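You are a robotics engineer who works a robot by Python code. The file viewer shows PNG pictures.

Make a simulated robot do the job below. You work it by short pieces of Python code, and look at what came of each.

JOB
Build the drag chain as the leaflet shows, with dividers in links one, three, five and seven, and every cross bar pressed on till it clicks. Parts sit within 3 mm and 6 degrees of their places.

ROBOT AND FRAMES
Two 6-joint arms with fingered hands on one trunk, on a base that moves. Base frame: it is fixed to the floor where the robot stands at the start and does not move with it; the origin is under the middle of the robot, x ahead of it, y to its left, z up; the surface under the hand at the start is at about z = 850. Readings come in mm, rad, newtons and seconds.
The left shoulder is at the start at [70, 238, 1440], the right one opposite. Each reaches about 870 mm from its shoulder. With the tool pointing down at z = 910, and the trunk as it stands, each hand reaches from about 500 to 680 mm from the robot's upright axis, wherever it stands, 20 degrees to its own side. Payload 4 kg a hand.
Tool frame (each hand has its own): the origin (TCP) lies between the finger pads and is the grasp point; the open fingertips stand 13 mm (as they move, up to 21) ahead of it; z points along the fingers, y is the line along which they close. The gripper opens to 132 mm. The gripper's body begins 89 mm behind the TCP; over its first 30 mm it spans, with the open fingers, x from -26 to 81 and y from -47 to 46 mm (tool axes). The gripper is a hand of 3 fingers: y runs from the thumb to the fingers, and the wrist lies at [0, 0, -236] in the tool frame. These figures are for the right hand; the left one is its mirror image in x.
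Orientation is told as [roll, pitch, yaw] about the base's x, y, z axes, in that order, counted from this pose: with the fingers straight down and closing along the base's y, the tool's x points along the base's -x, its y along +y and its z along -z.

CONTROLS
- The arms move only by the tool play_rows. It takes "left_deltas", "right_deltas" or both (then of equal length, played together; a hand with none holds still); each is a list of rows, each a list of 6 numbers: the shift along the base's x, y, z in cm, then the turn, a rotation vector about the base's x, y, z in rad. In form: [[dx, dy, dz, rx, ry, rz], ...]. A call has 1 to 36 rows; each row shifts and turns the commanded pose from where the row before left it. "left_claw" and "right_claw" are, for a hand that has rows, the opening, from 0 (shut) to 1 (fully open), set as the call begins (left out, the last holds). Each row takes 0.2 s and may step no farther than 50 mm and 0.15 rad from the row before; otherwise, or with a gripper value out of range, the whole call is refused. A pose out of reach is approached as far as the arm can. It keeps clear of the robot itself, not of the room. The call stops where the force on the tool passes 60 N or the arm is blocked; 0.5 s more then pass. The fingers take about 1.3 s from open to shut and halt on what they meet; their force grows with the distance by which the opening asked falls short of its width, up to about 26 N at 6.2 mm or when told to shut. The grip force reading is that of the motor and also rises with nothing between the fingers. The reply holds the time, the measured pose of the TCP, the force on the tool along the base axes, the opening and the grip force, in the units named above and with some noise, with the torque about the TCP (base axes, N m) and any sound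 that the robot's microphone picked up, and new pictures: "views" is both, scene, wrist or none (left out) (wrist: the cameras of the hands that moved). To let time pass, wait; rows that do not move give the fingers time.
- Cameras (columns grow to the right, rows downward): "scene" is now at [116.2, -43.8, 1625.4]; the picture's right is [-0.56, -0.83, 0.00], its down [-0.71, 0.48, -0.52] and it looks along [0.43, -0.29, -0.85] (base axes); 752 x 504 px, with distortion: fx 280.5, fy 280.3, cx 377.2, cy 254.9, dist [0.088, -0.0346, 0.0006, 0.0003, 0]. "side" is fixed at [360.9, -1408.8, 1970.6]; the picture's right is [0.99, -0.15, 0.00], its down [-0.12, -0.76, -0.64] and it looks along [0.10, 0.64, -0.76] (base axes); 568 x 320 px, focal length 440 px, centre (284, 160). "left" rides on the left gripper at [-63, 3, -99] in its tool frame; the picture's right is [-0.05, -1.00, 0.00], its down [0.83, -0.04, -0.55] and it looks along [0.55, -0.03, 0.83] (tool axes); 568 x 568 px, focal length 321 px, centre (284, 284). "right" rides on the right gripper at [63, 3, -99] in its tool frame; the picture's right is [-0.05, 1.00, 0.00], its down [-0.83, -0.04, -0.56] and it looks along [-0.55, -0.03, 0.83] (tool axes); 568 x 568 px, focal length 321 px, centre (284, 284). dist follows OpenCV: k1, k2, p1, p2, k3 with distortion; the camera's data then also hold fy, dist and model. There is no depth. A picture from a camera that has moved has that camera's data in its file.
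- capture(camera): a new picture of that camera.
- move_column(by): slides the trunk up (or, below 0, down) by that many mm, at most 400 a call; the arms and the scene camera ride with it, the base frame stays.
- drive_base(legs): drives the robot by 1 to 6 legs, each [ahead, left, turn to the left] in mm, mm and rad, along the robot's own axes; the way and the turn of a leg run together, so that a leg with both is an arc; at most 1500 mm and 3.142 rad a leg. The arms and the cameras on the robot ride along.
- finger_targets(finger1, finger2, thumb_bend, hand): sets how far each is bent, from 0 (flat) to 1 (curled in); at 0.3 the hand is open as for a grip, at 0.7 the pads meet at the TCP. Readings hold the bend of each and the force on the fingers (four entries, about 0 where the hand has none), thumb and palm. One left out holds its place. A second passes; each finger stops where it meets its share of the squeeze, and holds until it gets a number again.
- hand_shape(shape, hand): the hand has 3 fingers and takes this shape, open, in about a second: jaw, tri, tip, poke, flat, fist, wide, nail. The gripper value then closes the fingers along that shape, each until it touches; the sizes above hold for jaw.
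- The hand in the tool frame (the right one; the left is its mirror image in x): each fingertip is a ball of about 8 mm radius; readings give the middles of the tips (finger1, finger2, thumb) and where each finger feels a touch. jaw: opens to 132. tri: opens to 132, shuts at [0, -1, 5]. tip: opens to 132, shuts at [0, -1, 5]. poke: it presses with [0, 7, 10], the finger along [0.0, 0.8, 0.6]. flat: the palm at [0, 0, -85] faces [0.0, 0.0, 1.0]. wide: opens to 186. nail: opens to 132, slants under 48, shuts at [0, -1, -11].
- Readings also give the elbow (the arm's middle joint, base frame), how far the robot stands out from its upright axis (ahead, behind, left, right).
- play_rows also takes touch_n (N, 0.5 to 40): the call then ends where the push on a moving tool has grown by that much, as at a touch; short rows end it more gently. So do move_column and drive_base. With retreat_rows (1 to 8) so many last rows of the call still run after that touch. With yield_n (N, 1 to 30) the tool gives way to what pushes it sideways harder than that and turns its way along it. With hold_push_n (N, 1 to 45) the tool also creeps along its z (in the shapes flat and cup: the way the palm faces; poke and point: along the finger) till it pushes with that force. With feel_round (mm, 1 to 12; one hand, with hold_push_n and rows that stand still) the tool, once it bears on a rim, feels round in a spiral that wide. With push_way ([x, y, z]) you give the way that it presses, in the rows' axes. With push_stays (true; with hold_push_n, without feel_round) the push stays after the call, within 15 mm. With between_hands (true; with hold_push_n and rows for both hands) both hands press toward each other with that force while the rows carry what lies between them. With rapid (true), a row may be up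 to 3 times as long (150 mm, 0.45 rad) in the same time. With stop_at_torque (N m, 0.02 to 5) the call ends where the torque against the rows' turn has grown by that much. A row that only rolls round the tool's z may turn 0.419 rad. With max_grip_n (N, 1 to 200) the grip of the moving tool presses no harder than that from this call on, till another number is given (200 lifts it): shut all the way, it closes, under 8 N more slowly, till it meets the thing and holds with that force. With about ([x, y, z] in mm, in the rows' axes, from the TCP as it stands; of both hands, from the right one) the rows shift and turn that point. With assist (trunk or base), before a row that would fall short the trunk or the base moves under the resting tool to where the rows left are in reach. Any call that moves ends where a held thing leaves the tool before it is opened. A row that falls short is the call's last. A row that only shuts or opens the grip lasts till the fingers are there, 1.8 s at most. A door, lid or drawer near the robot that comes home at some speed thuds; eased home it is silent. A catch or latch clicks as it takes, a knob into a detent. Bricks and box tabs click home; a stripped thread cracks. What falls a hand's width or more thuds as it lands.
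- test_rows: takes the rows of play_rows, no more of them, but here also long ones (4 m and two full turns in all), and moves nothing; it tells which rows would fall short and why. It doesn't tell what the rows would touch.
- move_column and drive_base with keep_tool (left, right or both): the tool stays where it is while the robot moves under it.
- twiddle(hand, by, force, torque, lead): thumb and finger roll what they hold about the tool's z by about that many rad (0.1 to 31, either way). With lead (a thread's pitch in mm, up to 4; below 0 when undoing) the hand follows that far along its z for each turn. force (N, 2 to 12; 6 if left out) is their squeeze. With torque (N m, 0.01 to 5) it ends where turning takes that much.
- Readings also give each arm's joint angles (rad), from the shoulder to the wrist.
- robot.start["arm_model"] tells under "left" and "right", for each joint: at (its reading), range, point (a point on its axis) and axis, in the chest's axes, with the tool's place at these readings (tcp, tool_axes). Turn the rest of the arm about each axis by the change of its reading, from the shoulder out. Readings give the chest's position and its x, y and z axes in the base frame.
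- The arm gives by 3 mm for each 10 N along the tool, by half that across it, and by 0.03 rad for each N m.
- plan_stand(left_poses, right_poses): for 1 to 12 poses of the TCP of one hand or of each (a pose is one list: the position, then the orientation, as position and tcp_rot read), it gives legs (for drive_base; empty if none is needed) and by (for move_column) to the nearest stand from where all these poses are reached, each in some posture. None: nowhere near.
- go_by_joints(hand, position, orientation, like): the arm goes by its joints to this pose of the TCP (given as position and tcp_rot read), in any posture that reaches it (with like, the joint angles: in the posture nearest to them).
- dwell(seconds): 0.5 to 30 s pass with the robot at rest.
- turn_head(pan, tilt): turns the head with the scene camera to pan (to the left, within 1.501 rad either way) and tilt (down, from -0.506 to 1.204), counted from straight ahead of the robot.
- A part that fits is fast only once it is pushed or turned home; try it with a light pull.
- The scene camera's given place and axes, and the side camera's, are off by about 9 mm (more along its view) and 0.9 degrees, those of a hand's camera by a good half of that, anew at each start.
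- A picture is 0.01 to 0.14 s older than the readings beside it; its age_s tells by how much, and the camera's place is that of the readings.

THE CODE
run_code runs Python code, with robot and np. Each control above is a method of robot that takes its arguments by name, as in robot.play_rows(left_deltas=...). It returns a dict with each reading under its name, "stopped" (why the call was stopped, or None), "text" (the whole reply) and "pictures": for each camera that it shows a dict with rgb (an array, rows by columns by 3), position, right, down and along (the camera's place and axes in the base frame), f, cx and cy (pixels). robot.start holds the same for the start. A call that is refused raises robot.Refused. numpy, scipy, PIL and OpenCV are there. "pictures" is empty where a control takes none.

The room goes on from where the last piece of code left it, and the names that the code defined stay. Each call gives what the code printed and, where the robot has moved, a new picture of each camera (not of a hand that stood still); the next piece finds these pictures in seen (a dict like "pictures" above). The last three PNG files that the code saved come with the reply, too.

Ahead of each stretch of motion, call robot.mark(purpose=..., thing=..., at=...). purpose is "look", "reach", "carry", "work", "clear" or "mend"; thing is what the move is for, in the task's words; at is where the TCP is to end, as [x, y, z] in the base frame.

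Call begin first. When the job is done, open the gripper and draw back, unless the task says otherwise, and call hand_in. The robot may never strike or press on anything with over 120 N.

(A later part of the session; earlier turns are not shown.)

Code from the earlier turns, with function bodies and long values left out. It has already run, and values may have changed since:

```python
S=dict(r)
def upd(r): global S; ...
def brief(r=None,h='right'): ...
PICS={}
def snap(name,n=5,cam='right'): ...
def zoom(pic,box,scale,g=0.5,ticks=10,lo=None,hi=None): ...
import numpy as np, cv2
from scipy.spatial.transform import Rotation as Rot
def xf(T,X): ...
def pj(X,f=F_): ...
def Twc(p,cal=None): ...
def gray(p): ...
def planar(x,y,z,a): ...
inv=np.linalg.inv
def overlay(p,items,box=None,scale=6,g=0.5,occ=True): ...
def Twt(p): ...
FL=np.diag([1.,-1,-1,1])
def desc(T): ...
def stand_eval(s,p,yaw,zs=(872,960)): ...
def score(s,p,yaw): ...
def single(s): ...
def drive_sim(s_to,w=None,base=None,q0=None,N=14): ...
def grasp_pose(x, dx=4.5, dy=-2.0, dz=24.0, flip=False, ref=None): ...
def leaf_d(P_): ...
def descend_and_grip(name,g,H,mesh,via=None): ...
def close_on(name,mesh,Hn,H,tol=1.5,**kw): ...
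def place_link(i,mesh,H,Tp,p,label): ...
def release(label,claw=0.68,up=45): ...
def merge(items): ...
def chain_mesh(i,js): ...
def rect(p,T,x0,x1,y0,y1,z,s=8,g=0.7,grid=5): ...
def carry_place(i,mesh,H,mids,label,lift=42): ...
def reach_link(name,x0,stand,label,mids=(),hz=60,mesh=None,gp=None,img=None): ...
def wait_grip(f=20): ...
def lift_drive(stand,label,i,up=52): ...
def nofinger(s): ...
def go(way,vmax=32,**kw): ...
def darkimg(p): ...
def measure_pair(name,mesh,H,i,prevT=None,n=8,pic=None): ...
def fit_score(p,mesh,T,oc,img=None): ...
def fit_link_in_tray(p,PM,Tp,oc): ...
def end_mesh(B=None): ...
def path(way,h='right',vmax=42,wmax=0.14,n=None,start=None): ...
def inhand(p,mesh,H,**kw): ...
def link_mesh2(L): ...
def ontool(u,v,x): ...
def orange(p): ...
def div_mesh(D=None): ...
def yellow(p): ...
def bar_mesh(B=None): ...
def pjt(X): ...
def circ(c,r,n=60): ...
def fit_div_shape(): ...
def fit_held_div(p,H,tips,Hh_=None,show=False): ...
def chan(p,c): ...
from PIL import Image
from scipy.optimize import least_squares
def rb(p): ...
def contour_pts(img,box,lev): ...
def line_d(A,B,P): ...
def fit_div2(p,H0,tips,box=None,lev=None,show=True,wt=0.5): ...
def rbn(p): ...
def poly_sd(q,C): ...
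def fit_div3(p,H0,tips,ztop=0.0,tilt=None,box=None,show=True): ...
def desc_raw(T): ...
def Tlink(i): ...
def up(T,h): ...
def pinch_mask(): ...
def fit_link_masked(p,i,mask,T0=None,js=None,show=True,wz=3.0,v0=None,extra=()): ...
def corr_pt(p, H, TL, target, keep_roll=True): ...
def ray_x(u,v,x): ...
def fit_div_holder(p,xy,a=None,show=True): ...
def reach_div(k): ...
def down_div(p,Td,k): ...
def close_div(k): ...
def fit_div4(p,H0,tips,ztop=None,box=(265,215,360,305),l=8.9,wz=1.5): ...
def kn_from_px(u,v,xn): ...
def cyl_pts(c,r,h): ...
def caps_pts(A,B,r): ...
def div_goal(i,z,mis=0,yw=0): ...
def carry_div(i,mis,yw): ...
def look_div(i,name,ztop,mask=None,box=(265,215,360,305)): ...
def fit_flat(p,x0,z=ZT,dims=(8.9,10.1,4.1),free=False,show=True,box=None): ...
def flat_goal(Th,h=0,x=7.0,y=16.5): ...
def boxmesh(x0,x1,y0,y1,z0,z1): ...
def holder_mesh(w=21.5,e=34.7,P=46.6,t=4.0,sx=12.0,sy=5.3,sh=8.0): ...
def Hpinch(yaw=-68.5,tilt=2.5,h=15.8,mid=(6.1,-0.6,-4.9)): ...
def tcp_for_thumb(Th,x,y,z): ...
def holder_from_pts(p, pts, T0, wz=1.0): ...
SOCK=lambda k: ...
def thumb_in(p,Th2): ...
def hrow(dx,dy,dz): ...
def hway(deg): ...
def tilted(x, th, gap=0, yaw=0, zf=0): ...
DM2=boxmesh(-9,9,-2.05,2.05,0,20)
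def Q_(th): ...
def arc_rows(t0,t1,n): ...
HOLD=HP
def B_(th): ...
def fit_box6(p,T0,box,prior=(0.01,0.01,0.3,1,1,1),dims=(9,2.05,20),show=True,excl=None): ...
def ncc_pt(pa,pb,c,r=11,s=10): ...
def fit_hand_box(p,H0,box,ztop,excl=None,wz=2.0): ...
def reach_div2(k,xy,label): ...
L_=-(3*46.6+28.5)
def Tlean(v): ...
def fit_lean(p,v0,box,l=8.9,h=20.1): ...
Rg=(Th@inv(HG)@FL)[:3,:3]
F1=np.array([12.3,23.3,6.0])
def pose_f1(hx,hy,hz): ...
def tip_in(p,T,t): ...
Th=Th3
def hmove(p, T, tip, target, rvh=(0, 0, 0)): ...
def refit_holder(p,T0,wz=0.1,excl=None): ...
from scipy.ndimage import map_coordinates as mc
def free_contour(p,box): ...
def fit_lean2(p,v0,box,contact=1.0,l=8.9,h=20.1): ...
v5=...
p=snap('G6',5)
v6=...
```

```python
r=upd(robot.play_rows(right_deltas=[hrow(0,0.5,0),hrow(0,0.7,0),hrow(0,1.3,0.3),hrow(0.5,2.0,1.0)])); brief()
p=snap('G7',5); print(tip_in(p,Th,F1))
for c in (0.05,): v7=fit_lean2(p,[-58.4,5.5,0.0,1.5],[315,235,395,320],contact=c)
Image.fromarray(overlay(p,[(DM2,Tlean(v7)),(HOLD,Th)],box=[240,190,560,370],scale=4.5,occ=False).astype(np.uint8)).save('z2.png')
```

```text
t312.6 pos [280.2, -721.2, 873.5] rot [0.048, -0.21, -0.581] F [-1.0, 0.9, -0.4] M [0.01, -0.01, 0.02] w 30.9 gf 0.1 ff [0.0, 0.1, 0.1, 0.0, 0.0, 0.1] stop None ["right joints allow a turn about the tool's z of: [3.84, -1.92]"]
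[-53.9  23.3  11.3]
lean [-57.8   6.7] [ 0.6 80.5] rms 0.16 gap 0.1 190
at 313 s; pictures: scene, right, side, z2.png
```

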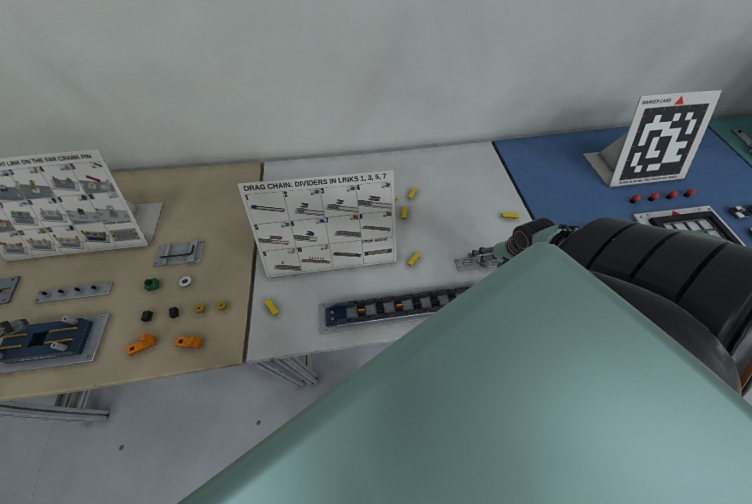

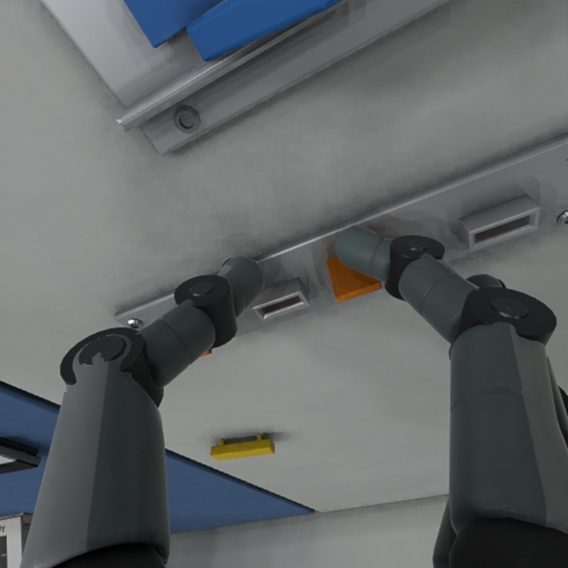

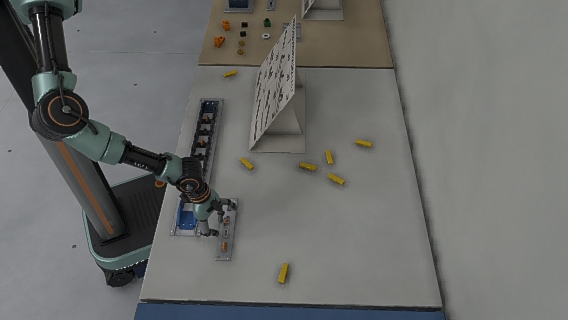

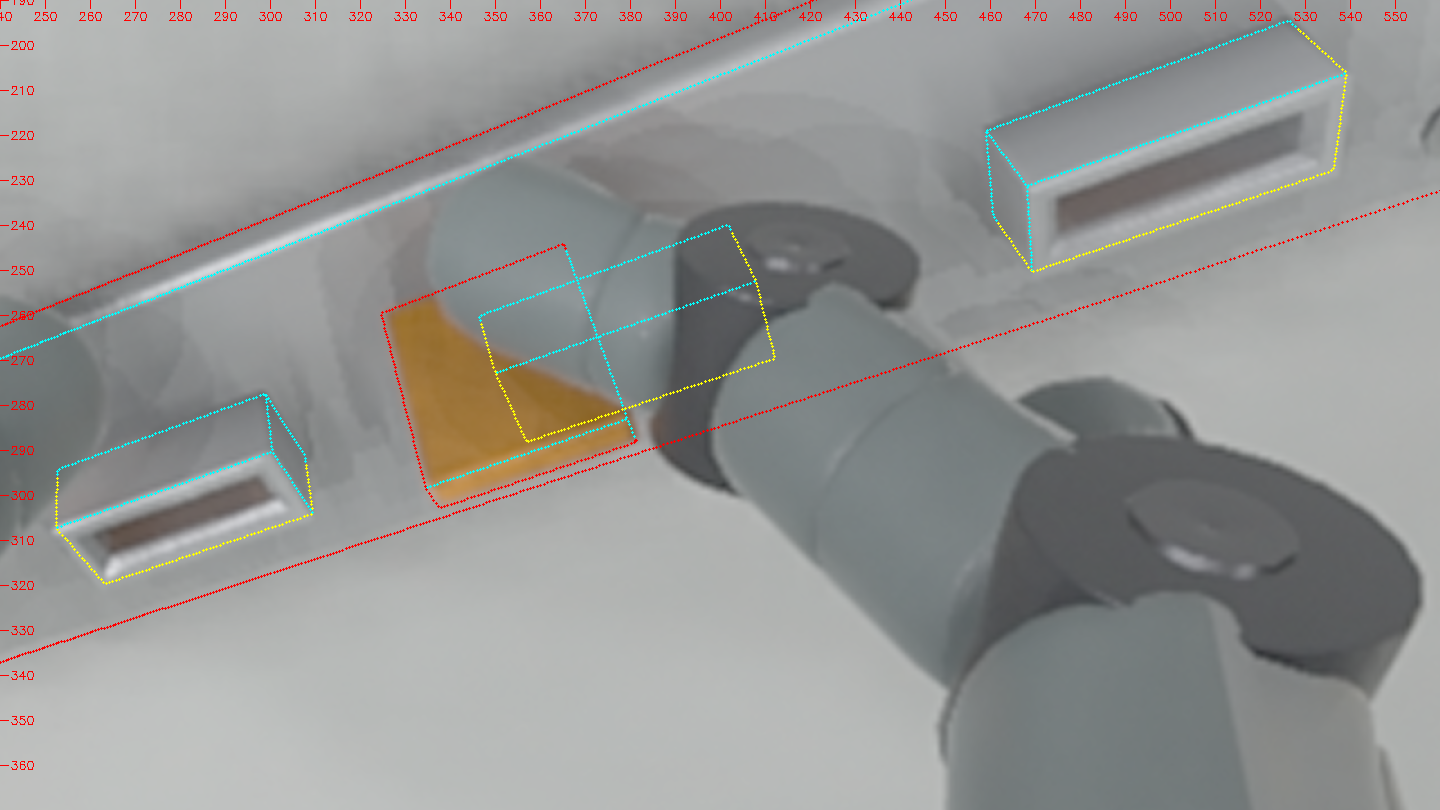

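```python
PM=np.array([6.1,-0.3,5.8]); p=PICS['G7']
Rnow=Twt(p)[:3,:3]; Rwant=Rot.from_rotvec(Th[:3,:3]@np.array([0,np.deg2rad(-3.5),0])).as_matrix()@Rg
rvw=Rot.from_matrix(Rwant@Rnow.T).as_rotvec(); rvh=Th[:3,:3].T@rvw; print(np.rad2deg(rvh), tip_in(p,Th,PM))
dA,rv=hmove(p,Th,PM,[-59.6,23,20],rvh); dB,_=hmove(p,Th,PM,[-59.6,6.2,19.5],rvh)
rows=[list(np.r_[dA/10*a,rv*a]) for a in (0.25,0.45,0.3)]+[list(np.r_[(dB-dA)/10*a,0,0,0]) for a in (0.4,0.4,0.2)]
r=upd(robot.play_rows(right_deltas=rows,touch_n=2,max_grip_n=8)); brief()
p=snap('G8',6); print(tip_in(p,Th,PM),S['right_fingertips'])
v8=fit_lean2(p,v7,[250,215,335,305],contact=0.05)
Image.fromarray(overlay(p,[(DM2,Tlean(v8)),(HOLD,Th)],box=[150,150,470,350],scale=4.5,occ=False).astype(np.uint8)).save('z2.png')
Image.fromarray(zoom(p,[230,200,360,310],7).astype(np.uint8)).save('z.png')
```

```text
[12.16 -7.62  0.42] [-78.   26.7  11.7]
t314.8 pos [302.2, -707.8, 879.5] rot [0.092, 0.039, -0.578] F [-1.6, -0.3, 0.3] M [-0.02, 0.01, -0.02] w 30.3 gf 0.7 ff [0.1, 0.0, 0.0, 0.0, 0.7, 0.0] stop stopped in row 6 (right hand): the force on the tool changed by as much as was asked; the commanded pose now lies on the row's line, as far along as the tool got ["right joints allow a turn about the tool's z of: [4.189, -1.745]", "stopped in row 6 (right hand): the force on the tool changed by as much as was asked; the commanded pose now lies on the row's line, as far along as the tool got"]
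[-60.3   8.   20.2] [[11.9, 24.9, 4.1], [-11.2, 75.7, 4.5], [0.5, -18.7, 3.5]]
lean [-58.7   5.2] [-0.7 83.1] rms 0.23 gap -1.2 205
at 315 s; pictures: scene, right, side, z2.png, z.png
```

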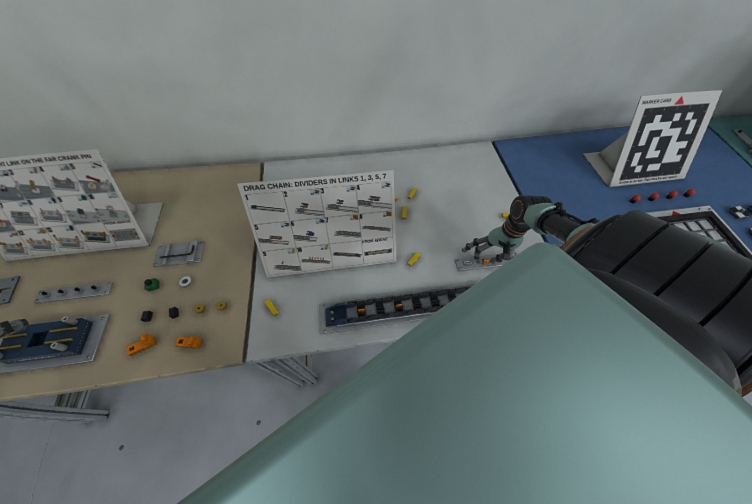

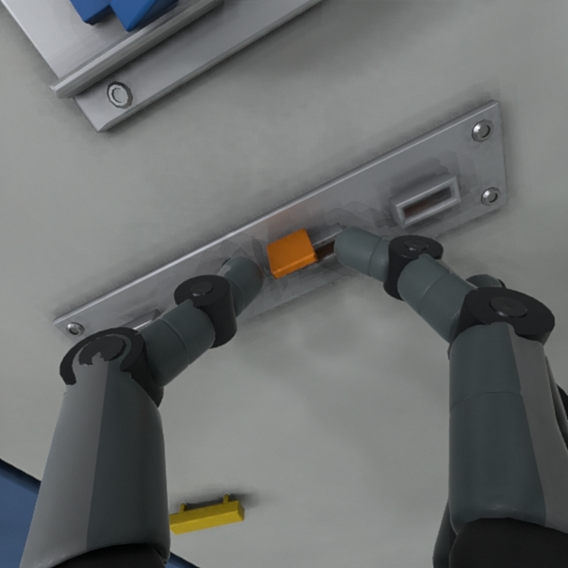

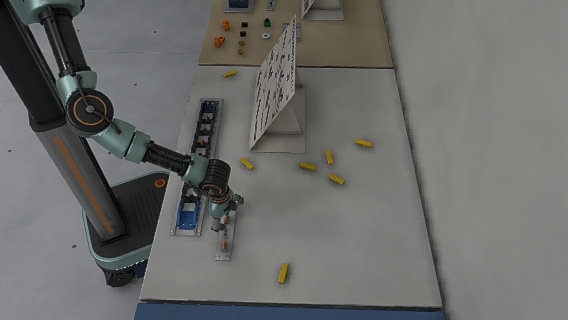

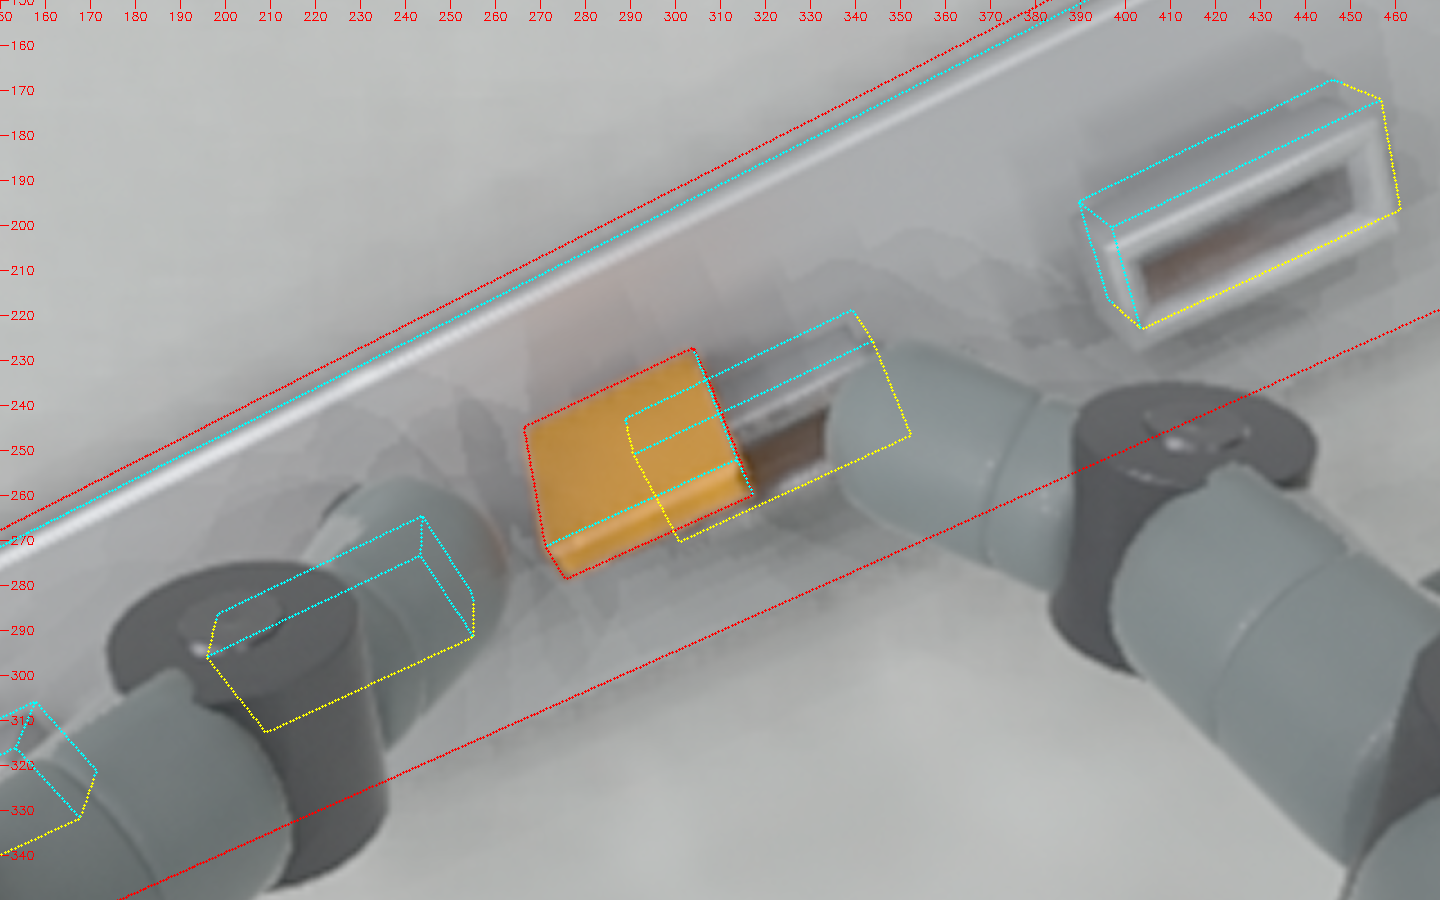

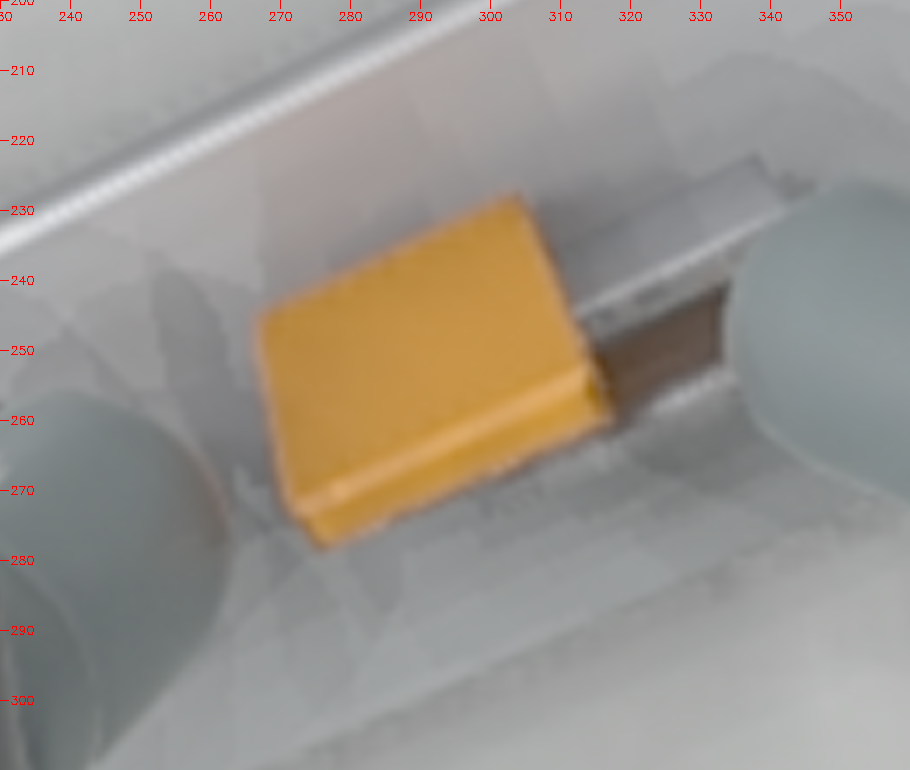

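```python
print(S.get('right_touch'))
p=PICS['G8']
Image.fromarray(np.hstack([zoom(p,[385,165,470,235],7,0.8)[:480]]+[zoom(p,[x-12,y-24,x+12,y+24],10,0.8,ticks=5) for x,y in [(482,130),(490,196),(74,328)]]).astype(np.uint8)).save('z2.png')
```

```text
[None, None, [-4.7, -20.9, 14.3]]
at 315 s; pictures: z2.png
```

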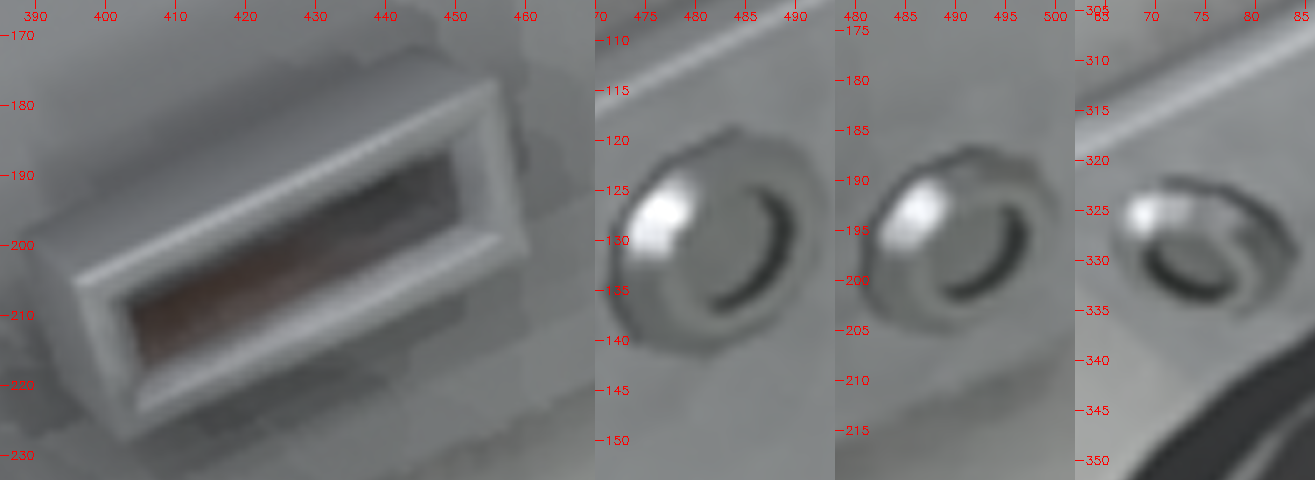

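```python
p=PICS['G8']
pts=[((395.3,204.8),(-12,5.3,8)),((456.2,176),(12,5.3,8)),((460.7,201.3),(12,-5.3,8)),((402.3,228),(-12,-5.3,8)),((483,130.5),(28.5,13.85,1.5)),((491.3,196.5),(28.5,-13.85,1.5)),((74.5,329.3),(L_,13.85,1.5))]
Th=holder_from_pts(p,pts,Th,wz=0.1)
v8=fit_lean2(p,v7,[250,215,335,305],contact=0.05)
Tl=Tlean(v8)
for nm,t in [('PM',PM),('f1',[12,24.5,5.5]),('th',[0.2,-18.5,4.2]),('touch',[-4.7,-20.9,14.3]),('f1c',[12.4,14.5,6.8]),('thc',[0,-14.5,5])]: print(nm,tip_in(p,Th,t),tip_in(p,Tl,t))
print(desc(FL@inv(Twt(p))@Tl))
```

```text
holder [-0.98 -1.31 -0.01 -0.  ] [ 0.1 -0.5 -1.3  0.5 -1.5 -0.7 -0.3 -1.3  1.8  1.3  1.  -0.3  0.2  1.  -0.  -0.8]
lean [-57.7   6.2] [-0.4 83.1] rms 0.23 gap -0.1 205
PM [-59.3   9.   20.3] [-1.6  3.1 19.8]
f1 [-34.3   5.   23.1] [23.4 -0.3 23. ]
th [-78.5  10.6  19.9] [-20.8   4.5  19.3]
touch [-81.5   6.9   9.5] [-23.8  -0.4   9.4]
f1c [-43.2   9.2  20.9] [14.5  3.5 20.4]
thc [-74.8   8.8  19.5] [-17.1   2.7  19.1]
[  5.26   0.39 -25.88   6.9    5.73 -67.93]
at 315 s; pictures: none, as the robot has not moved
```

```python
p=PICS['G8']
ThC=Th@planar(0,0.9,1.7,0); TlC=ThC@inv(Th)@Tl
TH_=np.array([0.2,-18.5,4.2])
Rnow=Twt(p)[:3,:3]; Rwant=Rot.from_rotvec(Th[:3,:3]@np.array([np.deg2rad(6),0,0])).as_matrix()@Rg
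rvw=Rot.from_matrix(Rwant@Rnow.T).as_rotvec(); print(np.rad2deg(Th[:3,:3].T@rvw))
rvl=TlC[:3,:3].T@rvw
dA,rv=hmove(p,TlC,TH_,[-19.0,3.6,19.0],rvl*0.3); dB,rv=hmove(p,TlC,TH_,[-18.0,0.6,17.8],rvl)
print(dA,dB,rv)
rows=[list(np.r_[dA/10,rv*0.3]),list(np.r_[(dB-dA)/20,rv*0.35]),list(np.r_[(dB-dA)/20,rv*0.35])]
r=upd(robot.play_rows(right_deltas=rows,touch_n=2)); brief(); print(S.get('right_touch'))
p=snap('G9',6)
v9=fit_lean2(p,v8,[250,215,335,305],contact=0.05); Tl=Tlean(v9)
for nm,t in [('PM',PM),('f1',[12,24.5,5.5]),('th',TH_)]: print(nm,tip_in(p,Th,t),tip_in(p,Tl,t))
print(desc(FL@inv(Twt(p))@Tl))
Image.fromarray(np.hstack([zoom(PICS[k],[230,200,360,310],6) for k in ['W0c','G9']]).astype(np.uint8)).save('z.png')
```

```text
[6.07 3.72 0.31]
[0.44 1.82 0.74] [ 3.74  2.43 -2.14] [-0.04  0.12  0.01]
t315.9 pos [305.6, -704.7, 877.3] rot [-0.009, 0.108, -0.575] F [0.4, -0.6, 0.0] M [-0.02, 0.03, 0.0] w 30.2 gf 0.0 ff [0.1, 0.0, 0.0, 0.0, 0.0, 0.0] stop None ["right joints allow a turn about the tool's z of: [4.189, -1.745]"]
None
lean [-57.9   6.8] [-0.5 82.2] rms 0.16 gap 0.3 131
PM [-56.1   6.9  18.7] [ 1.9  0.6 18.5]
f1 [-30.9   2.9  19.4] [27.1 -3.1 19.7]
th [-75.2   8.2  19.8] [-17.3   1.9  19.4]
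[  5.25   2.6  -24.22   2.     1.8  -68.32]
at 316 s; pictures: scene, right, side, z.png
```

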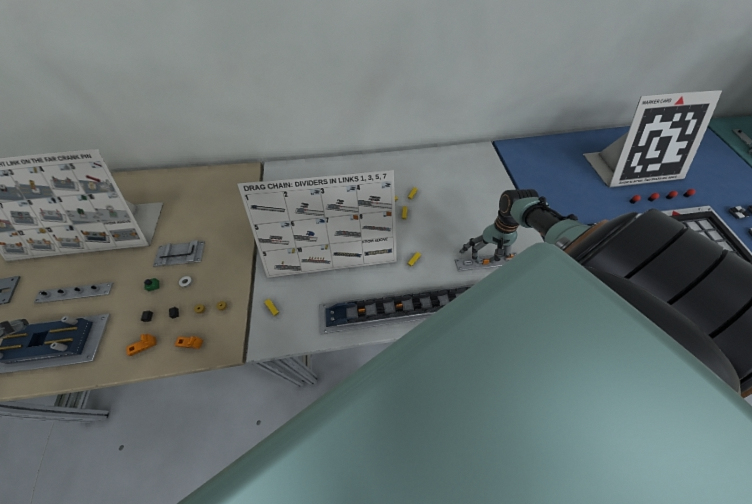

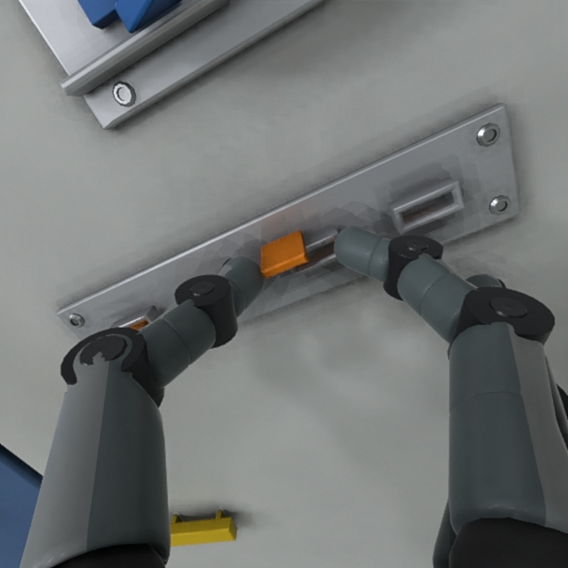

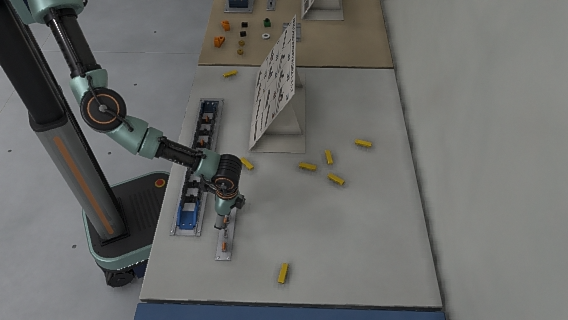

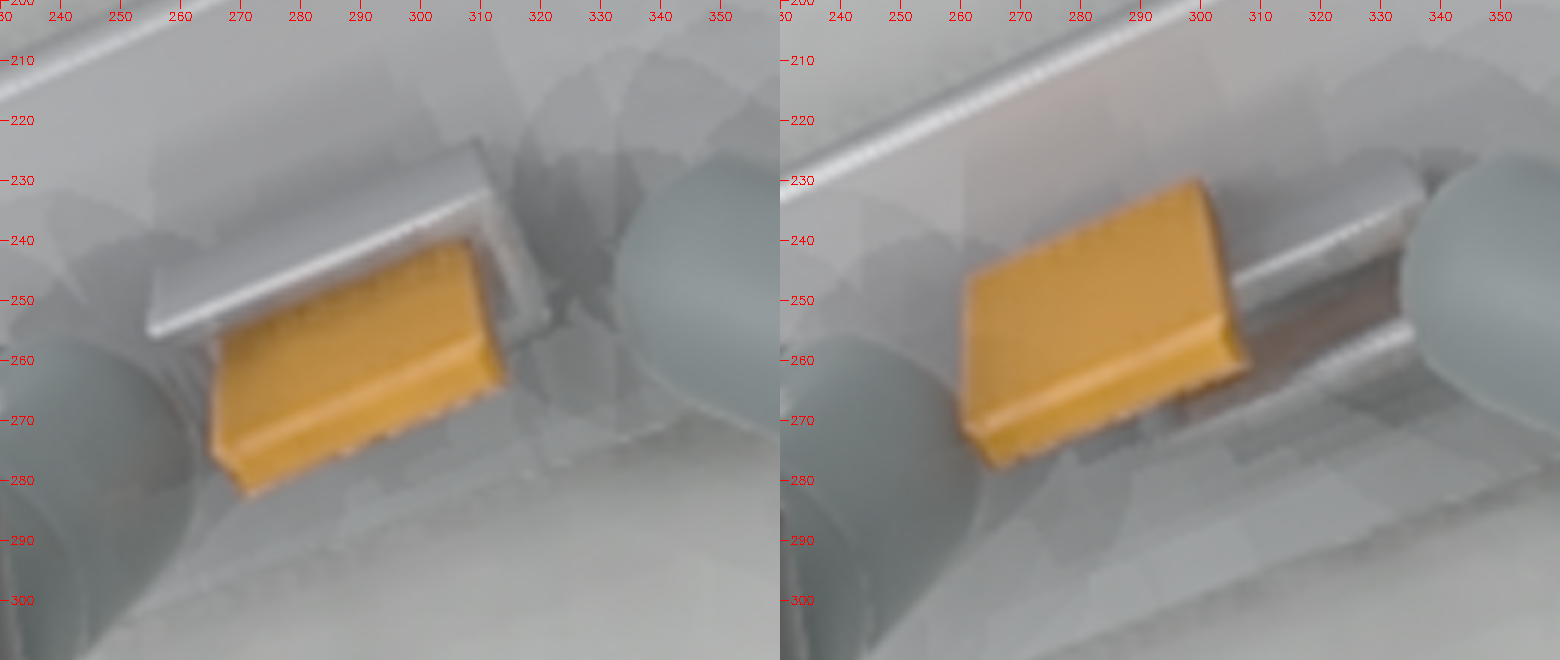

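```python
rows=[hrow(1.2,-0.3,-0.8),hrow(1.8,0,-0.8),hrow(2,0.1,-0.7),hrow(2.2,0.1,-0.5),hrow(2.2,0,-0.2),hrow(1.6,0,0)]
r=upd(robot.play_rows(right_deltas=rows,touch_n=1.8)); brief(); print(S.get('right_touch'))
p=snap('G10',6)
v10=fit_lean2(p,v9+[10,0,0,0],[250,215,335,305],contact=0.05); Tl=Tlean(v10)
for nm,t in [('PM',PM),('f1',[12,24.5,5.5]),('th',TH_)]: print(nm,tip_in(p,Th,t),tip_in(p,Tl,t))
print(desc(FL@inv(Twt(p))@Tl))
Image.fromarray(np.hstack([zoom(PICS[k],[230,200,360,310],6) for k in ['W0g','G10']]).astype(np.uint8)).save('z.png')
```

```text
t317.6 pos [306.6, -694.6, 876.9] rot [-0.008, 0.106, -0.575] F [-0.6, -0.5, 0.4] M [0.01, 0.0, 0.01] w 30.2 gf 0.1 ff [0.0, 0.1, 0.0, 0.0, 0.0, 0.1] stop None ["right joints allow a turn about the tool's z of: [4.189, -1.745]"]
None
lean [-46.2  19.9] [ 0.1 34.3] rms 0.25 gap 1.6 171
PM [-44.1   8.6  15.6] [ 2.   4.5 18.1]
f1 [-19.    4.7  16.3] [27.2  2.8 21.8]
th [-63.3   9.9  16.7] [-17.1   6.1  17.7]
[ 15.32   6.79 -20.81  49.91   1.8  -67.75]
at 318 s; pictures: scene, right, side, z.png
```

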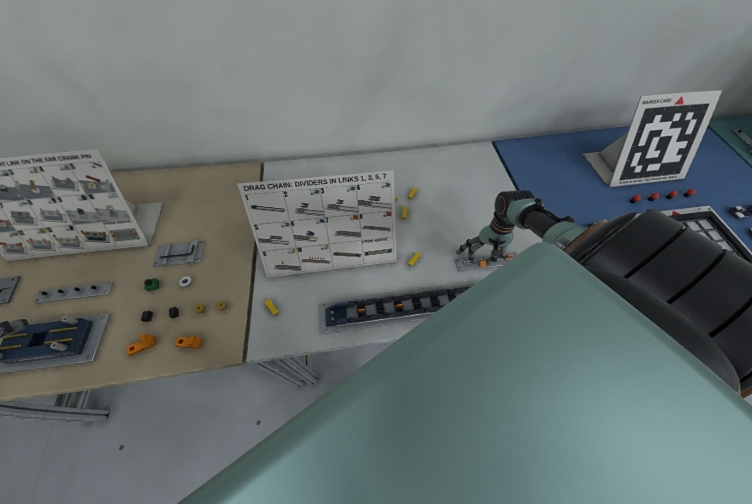

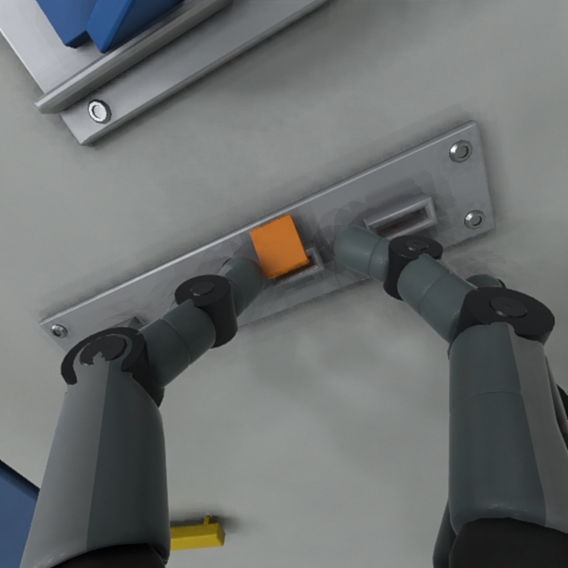

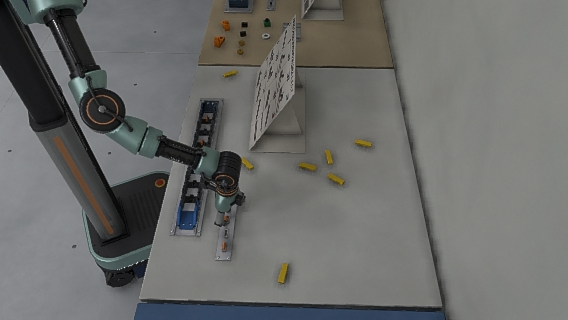

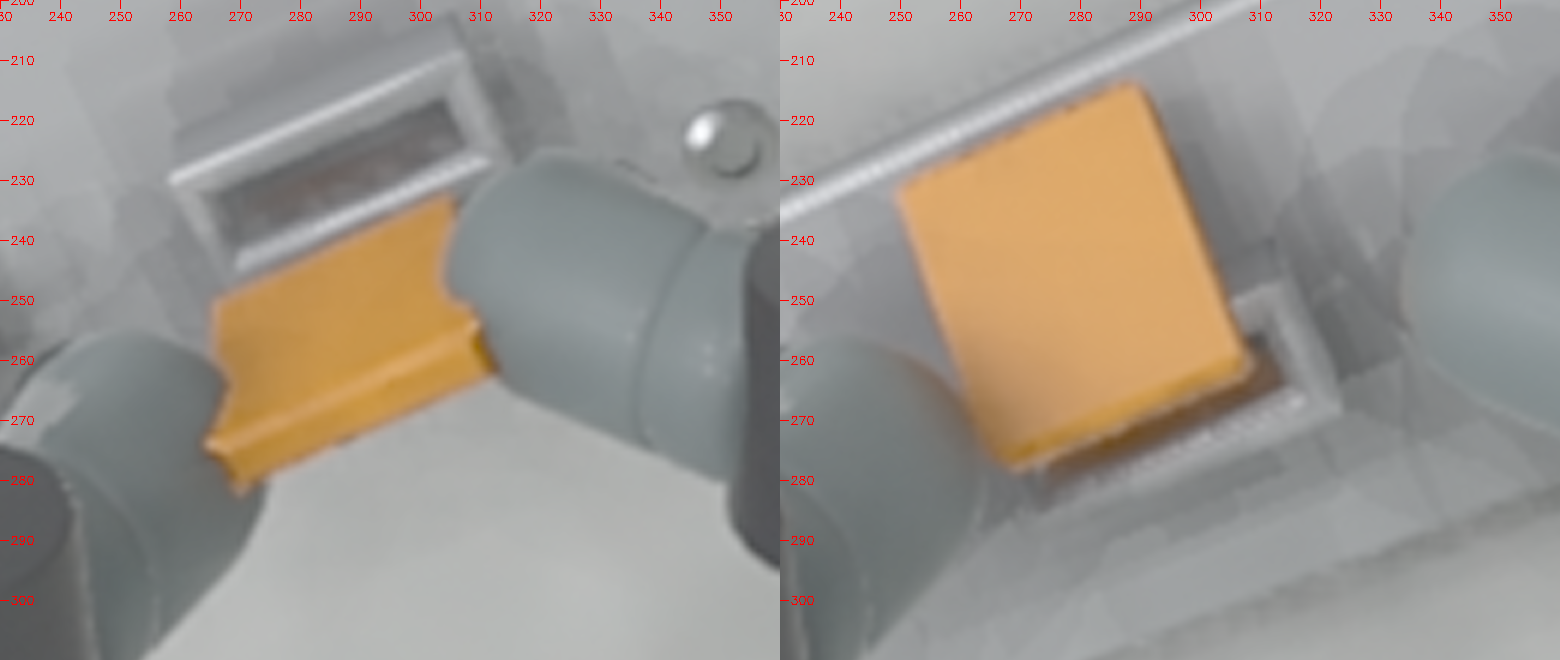

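```python
p=PICS['G10']; F1=np.array([12.2,24.3,5.8])
Rnow=Twt(p)[:3,:3]; Rwant=Rot.from_rotvec(Th[:3,:3]@np.array([np.deg2rad(-12),np.deg2rad(3),0])).as_matrix()@Rg
rvw=Rot.from_matrix(Rwant@Rnow.T).as_rotvec(); rvh=Th[:3,:3].T@rvw; print(np.rad2deg(rvh),tip_in(p,Th,F1))
W=[([-21,6,20],0.05),([-22,17,21],0.3),([-27,29,20],0.6),([-39,32.5,17],0.9),([-47,32,14],1.0)]
rows=[]; dp=np.zeros(3); ap=0
for t,a in W:
    d,rv=hmove(p,Th,F1,t,rvh*a); rows.append(list(np.r_[(d-dp)/10,rvw*(a-ap)])); dp=d; ap=a
for t in ([-47,30.5,10.2],[-47,18.4,10]):
    d,_=hmove(p,Th,F1,t,rvh); P_=Twt(p)[:3,3]+d
    print([xf(inv(Th),(P_+Rwant@np.array(q))[None])[0].round(1) for q in ([-12,75.5,4.5],TH_)])
r=upd(robot.play_rows(right_deltas=rows,touch_n=2.5)); brief(); print(S.get('right_touch'))
p=snap('G11',6); print(tip_in(p,Th,F1))
Image.fromarray(overlay(p,[(DM2,Tlean(v10)),(HOLD,Th)],box=[230,170,568,370],scale=4.5,occ=False).astype(np.uint8)).save('z.png')
Image.fromarray(np.hstack([zoom(p,[225,280,305,340],8,0.8),zoom(p,[430,210,510,270],8,0.8)]).astype(np.uint8)).save('z2.png')
```

```text
[-17.81   2.77  -0.12] [-19.1   4.9  16. ]
[array([ -8.6, -10.1,  19.5]), array([-91.1,  35.8,  11.5])]
[array([ -8.6, -22.2,  19.3]), array([-91.1,  23.7,  11.3])]
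t320.2 pos [272.6, -717.3, 873.9] rot [0.068, -0.197, -0.581] F [-0.7, 1.3, 0.9] M [0.04, 0.0, -0.02] w 30.2 gf 0.0 ff [0.0, 0.0, 0.1, 0.0, 0.2, 0.0] stop None ["right joints allow a turn about the tool's z of: [3.84, -1.92]"]
None
[-48.3  32.3  14.1]
at 320 s; pictures: scene, right, side, z.png, z2.png
```

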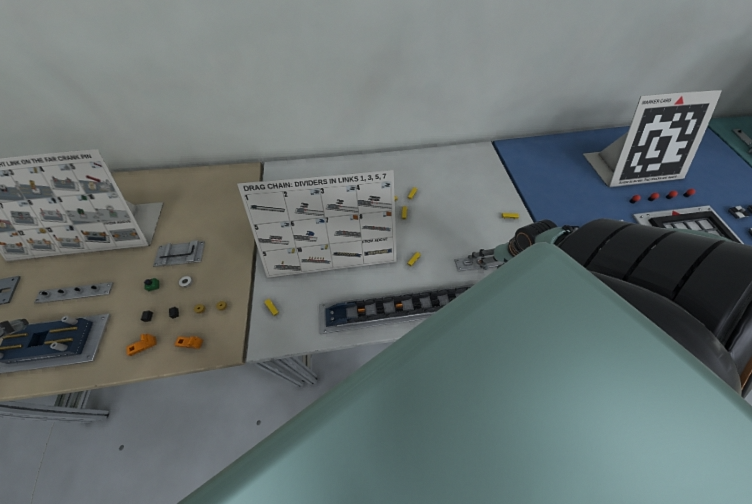

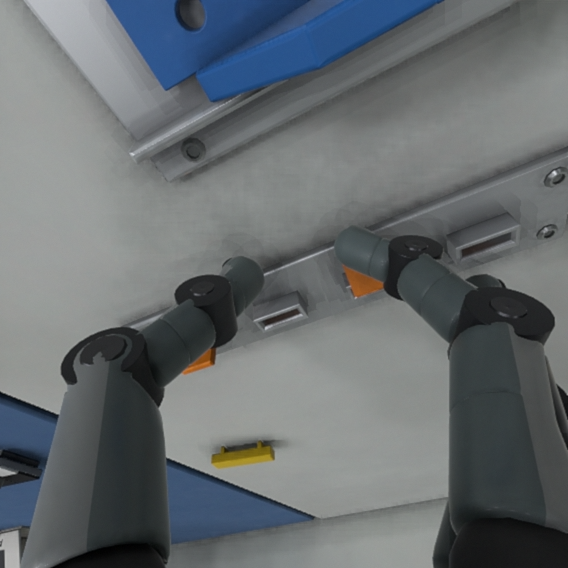

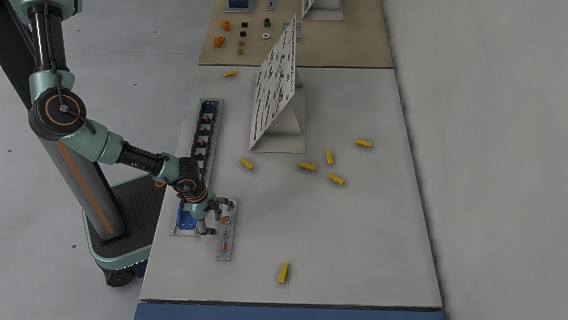

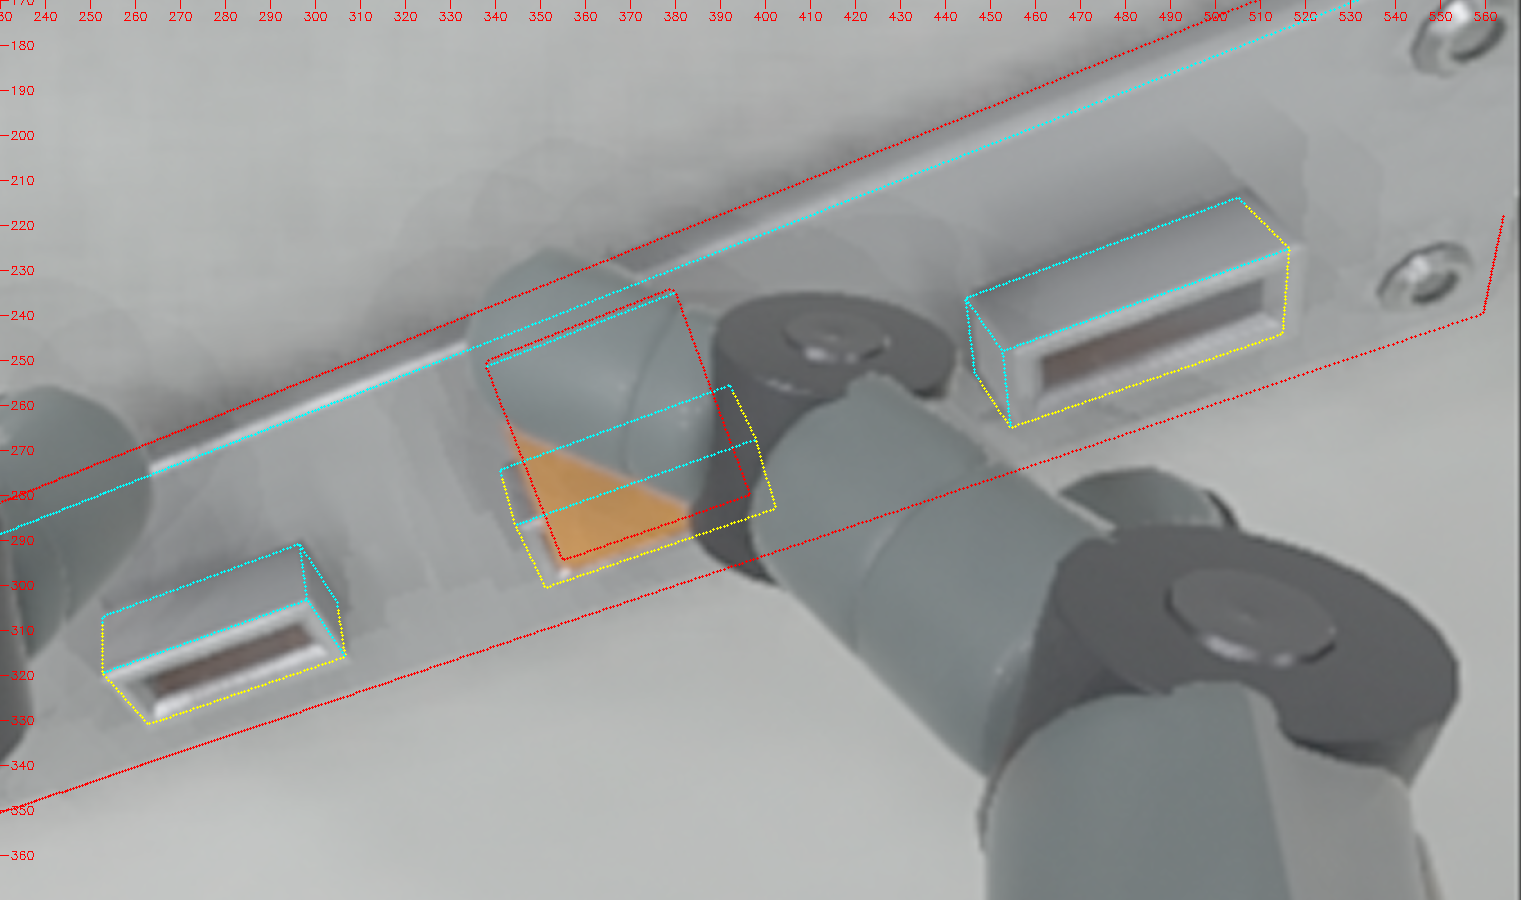

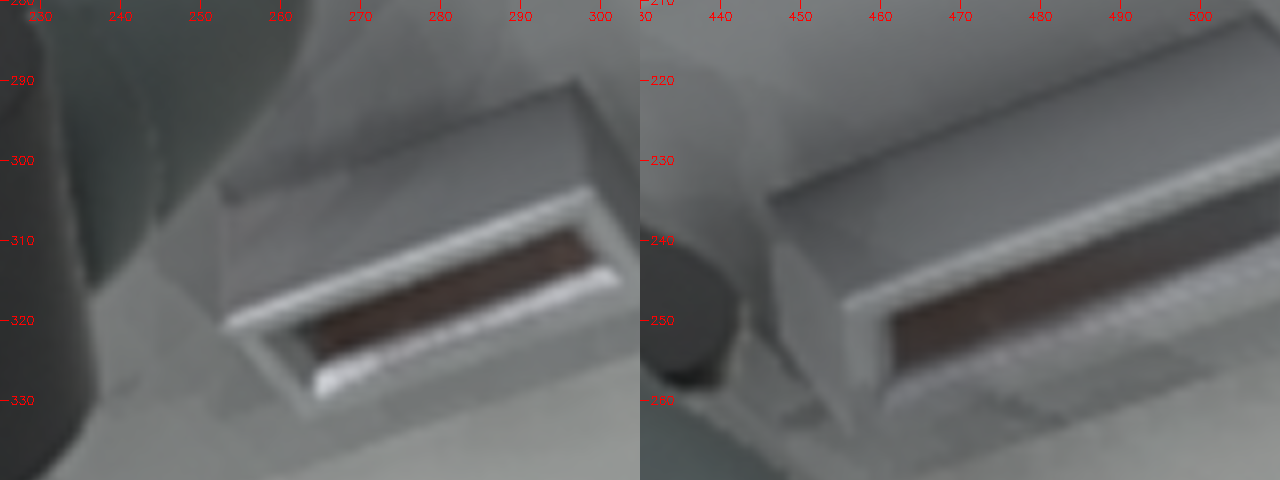

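```python
pa=PICS['G11']; pb=PICS['G5']
A_=[((252.6,320.3),(-105.2,5.3,8)),((298.6,302.6),(-81.2,5.3,8)),((263.7,332),(-105.2,-5.3,8)),((455.2,247.8),(-12,5.3,8)),((519.7,224.3),(12,5.3,8))]
B0=[(252.3,309),(301,291.7),(263.3,321.8),(471.3,232.3),(544,206.7)]
def ncc2(pa,pb,ca,cb,r=6,s=4):
    A=gray(pa).astype(np.float32); B=gray(pb).astype(np.float32); x,y=[int(round(c)) for c in ca]; u,w=[int(round(c)) for c in cb]
    R=cv2.matchTemplate(B[w-r-s:w+r+s+1,u-r-s:u+r+s+1],A[y-r:y+r+1,x-r:x+r+1],cv2.TM_CCOEFF_NORMED); R2=cv2.resize(R,None,fx=10,fy=10,interpolation=cv2.INTER_CUBIC)
    j,i=np.unravel_index(R2.argmax(),R2.shape); return np.array(ca)+[u-x,w-y]+[(i+.5)/10-.5-s,(j+.5)/10-.5-s]
B_=[(ncc2(pa,pb,a,b),X) for (a,X),b in zip(A_,B0)]; print([b.round(1) for b,_ in B_])
Ta=holder_from_pts(pa,A_,Th,wz=0.05); Tb=holder_from_pts(pb,B_,Th,wz=0.05)
print(tip_in(pa,Ta,F1),tip_in(pb,Tb,F1))
```

```text
[array([252.4, 310.4]), array([301.2, 292.4]), array([264. , 323.2]), array([472.6, 233.4]), array([543.8, 208.6])]
holder [0.57 0.91 1.09 0.  ] [ 0.3 -0.4  0.2  0.9 -0.5 -0.5 -0.  -0.2  0.1  0.1  0.1  0.2]
holder [0.95 0.79 0.48 0.  ] [ 0.2 -0.5  0.2  0.6 -0.4 -0.8 -0.7  0.4  0.7  0.1  0.   0.5]
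[-48.8  31.5  13. ] [-53.4  22.6   9.4]
at 320 s; pictures: none, as the robot has not moved
```

```python
p=PICS['G11']; Th=Ta
ax=np.array([np.deg2rad(-8),0,0])
W=[([-47.8,30.8,10.3],0),([-47.5,29.5,9.5],0),([-47.5,27,9.4],0),([-47.5,24.6,9.4],0),([-47.5,22.8,9.5],0.3),([-47.5,21.2,9.7],0.65),([-47.5,19.9,10],1),([-47.5,18.9,10],1)]
rows=[]; dp=np.zeros(3); ap=0
for t,a in W:
    d,rv=hmove(p,Th,F1,t,ax*a); rows.append(list(np.r_[(d-dp)/10,Th[:3,:3]@ax*(a-ap)])); dp=d; ap=a
r=upd(robot.play_rows(right_deltas=rows,touch_n=2)); brief(); print(S.get('right_touch'))
p=snap('G12',6); print(tip_in(p,Th,F1))
Image.fromarray(overlay(p,[(DM2,Tlean([-46.2,5.3,0,np.pi/2])),(HOLD,Th)],box=[230,170,568,370],scale=4.5,occ=False).astype(np.uint8)).save('z.png')
```

```text
t322.0 pos [284.8, -717.4, 872.9] rot [0.125, -0.323, -0.598] F [-1.5, 0.3, 0.0] M [-0.01, 0.04, 0.06] w 29.8 gf 0.6 ff [1.7, 0.1, 0.0, 0.1, 0.2, 0.0] stop None ["right joints allow a turn about the tool's z of: [3.84, -2.094]"]
[[6.5, 29.2, 9.8], None, None]
[-47.2  17.8   9.8]
at 322 s; pictures: scene, right, side, z.png
```

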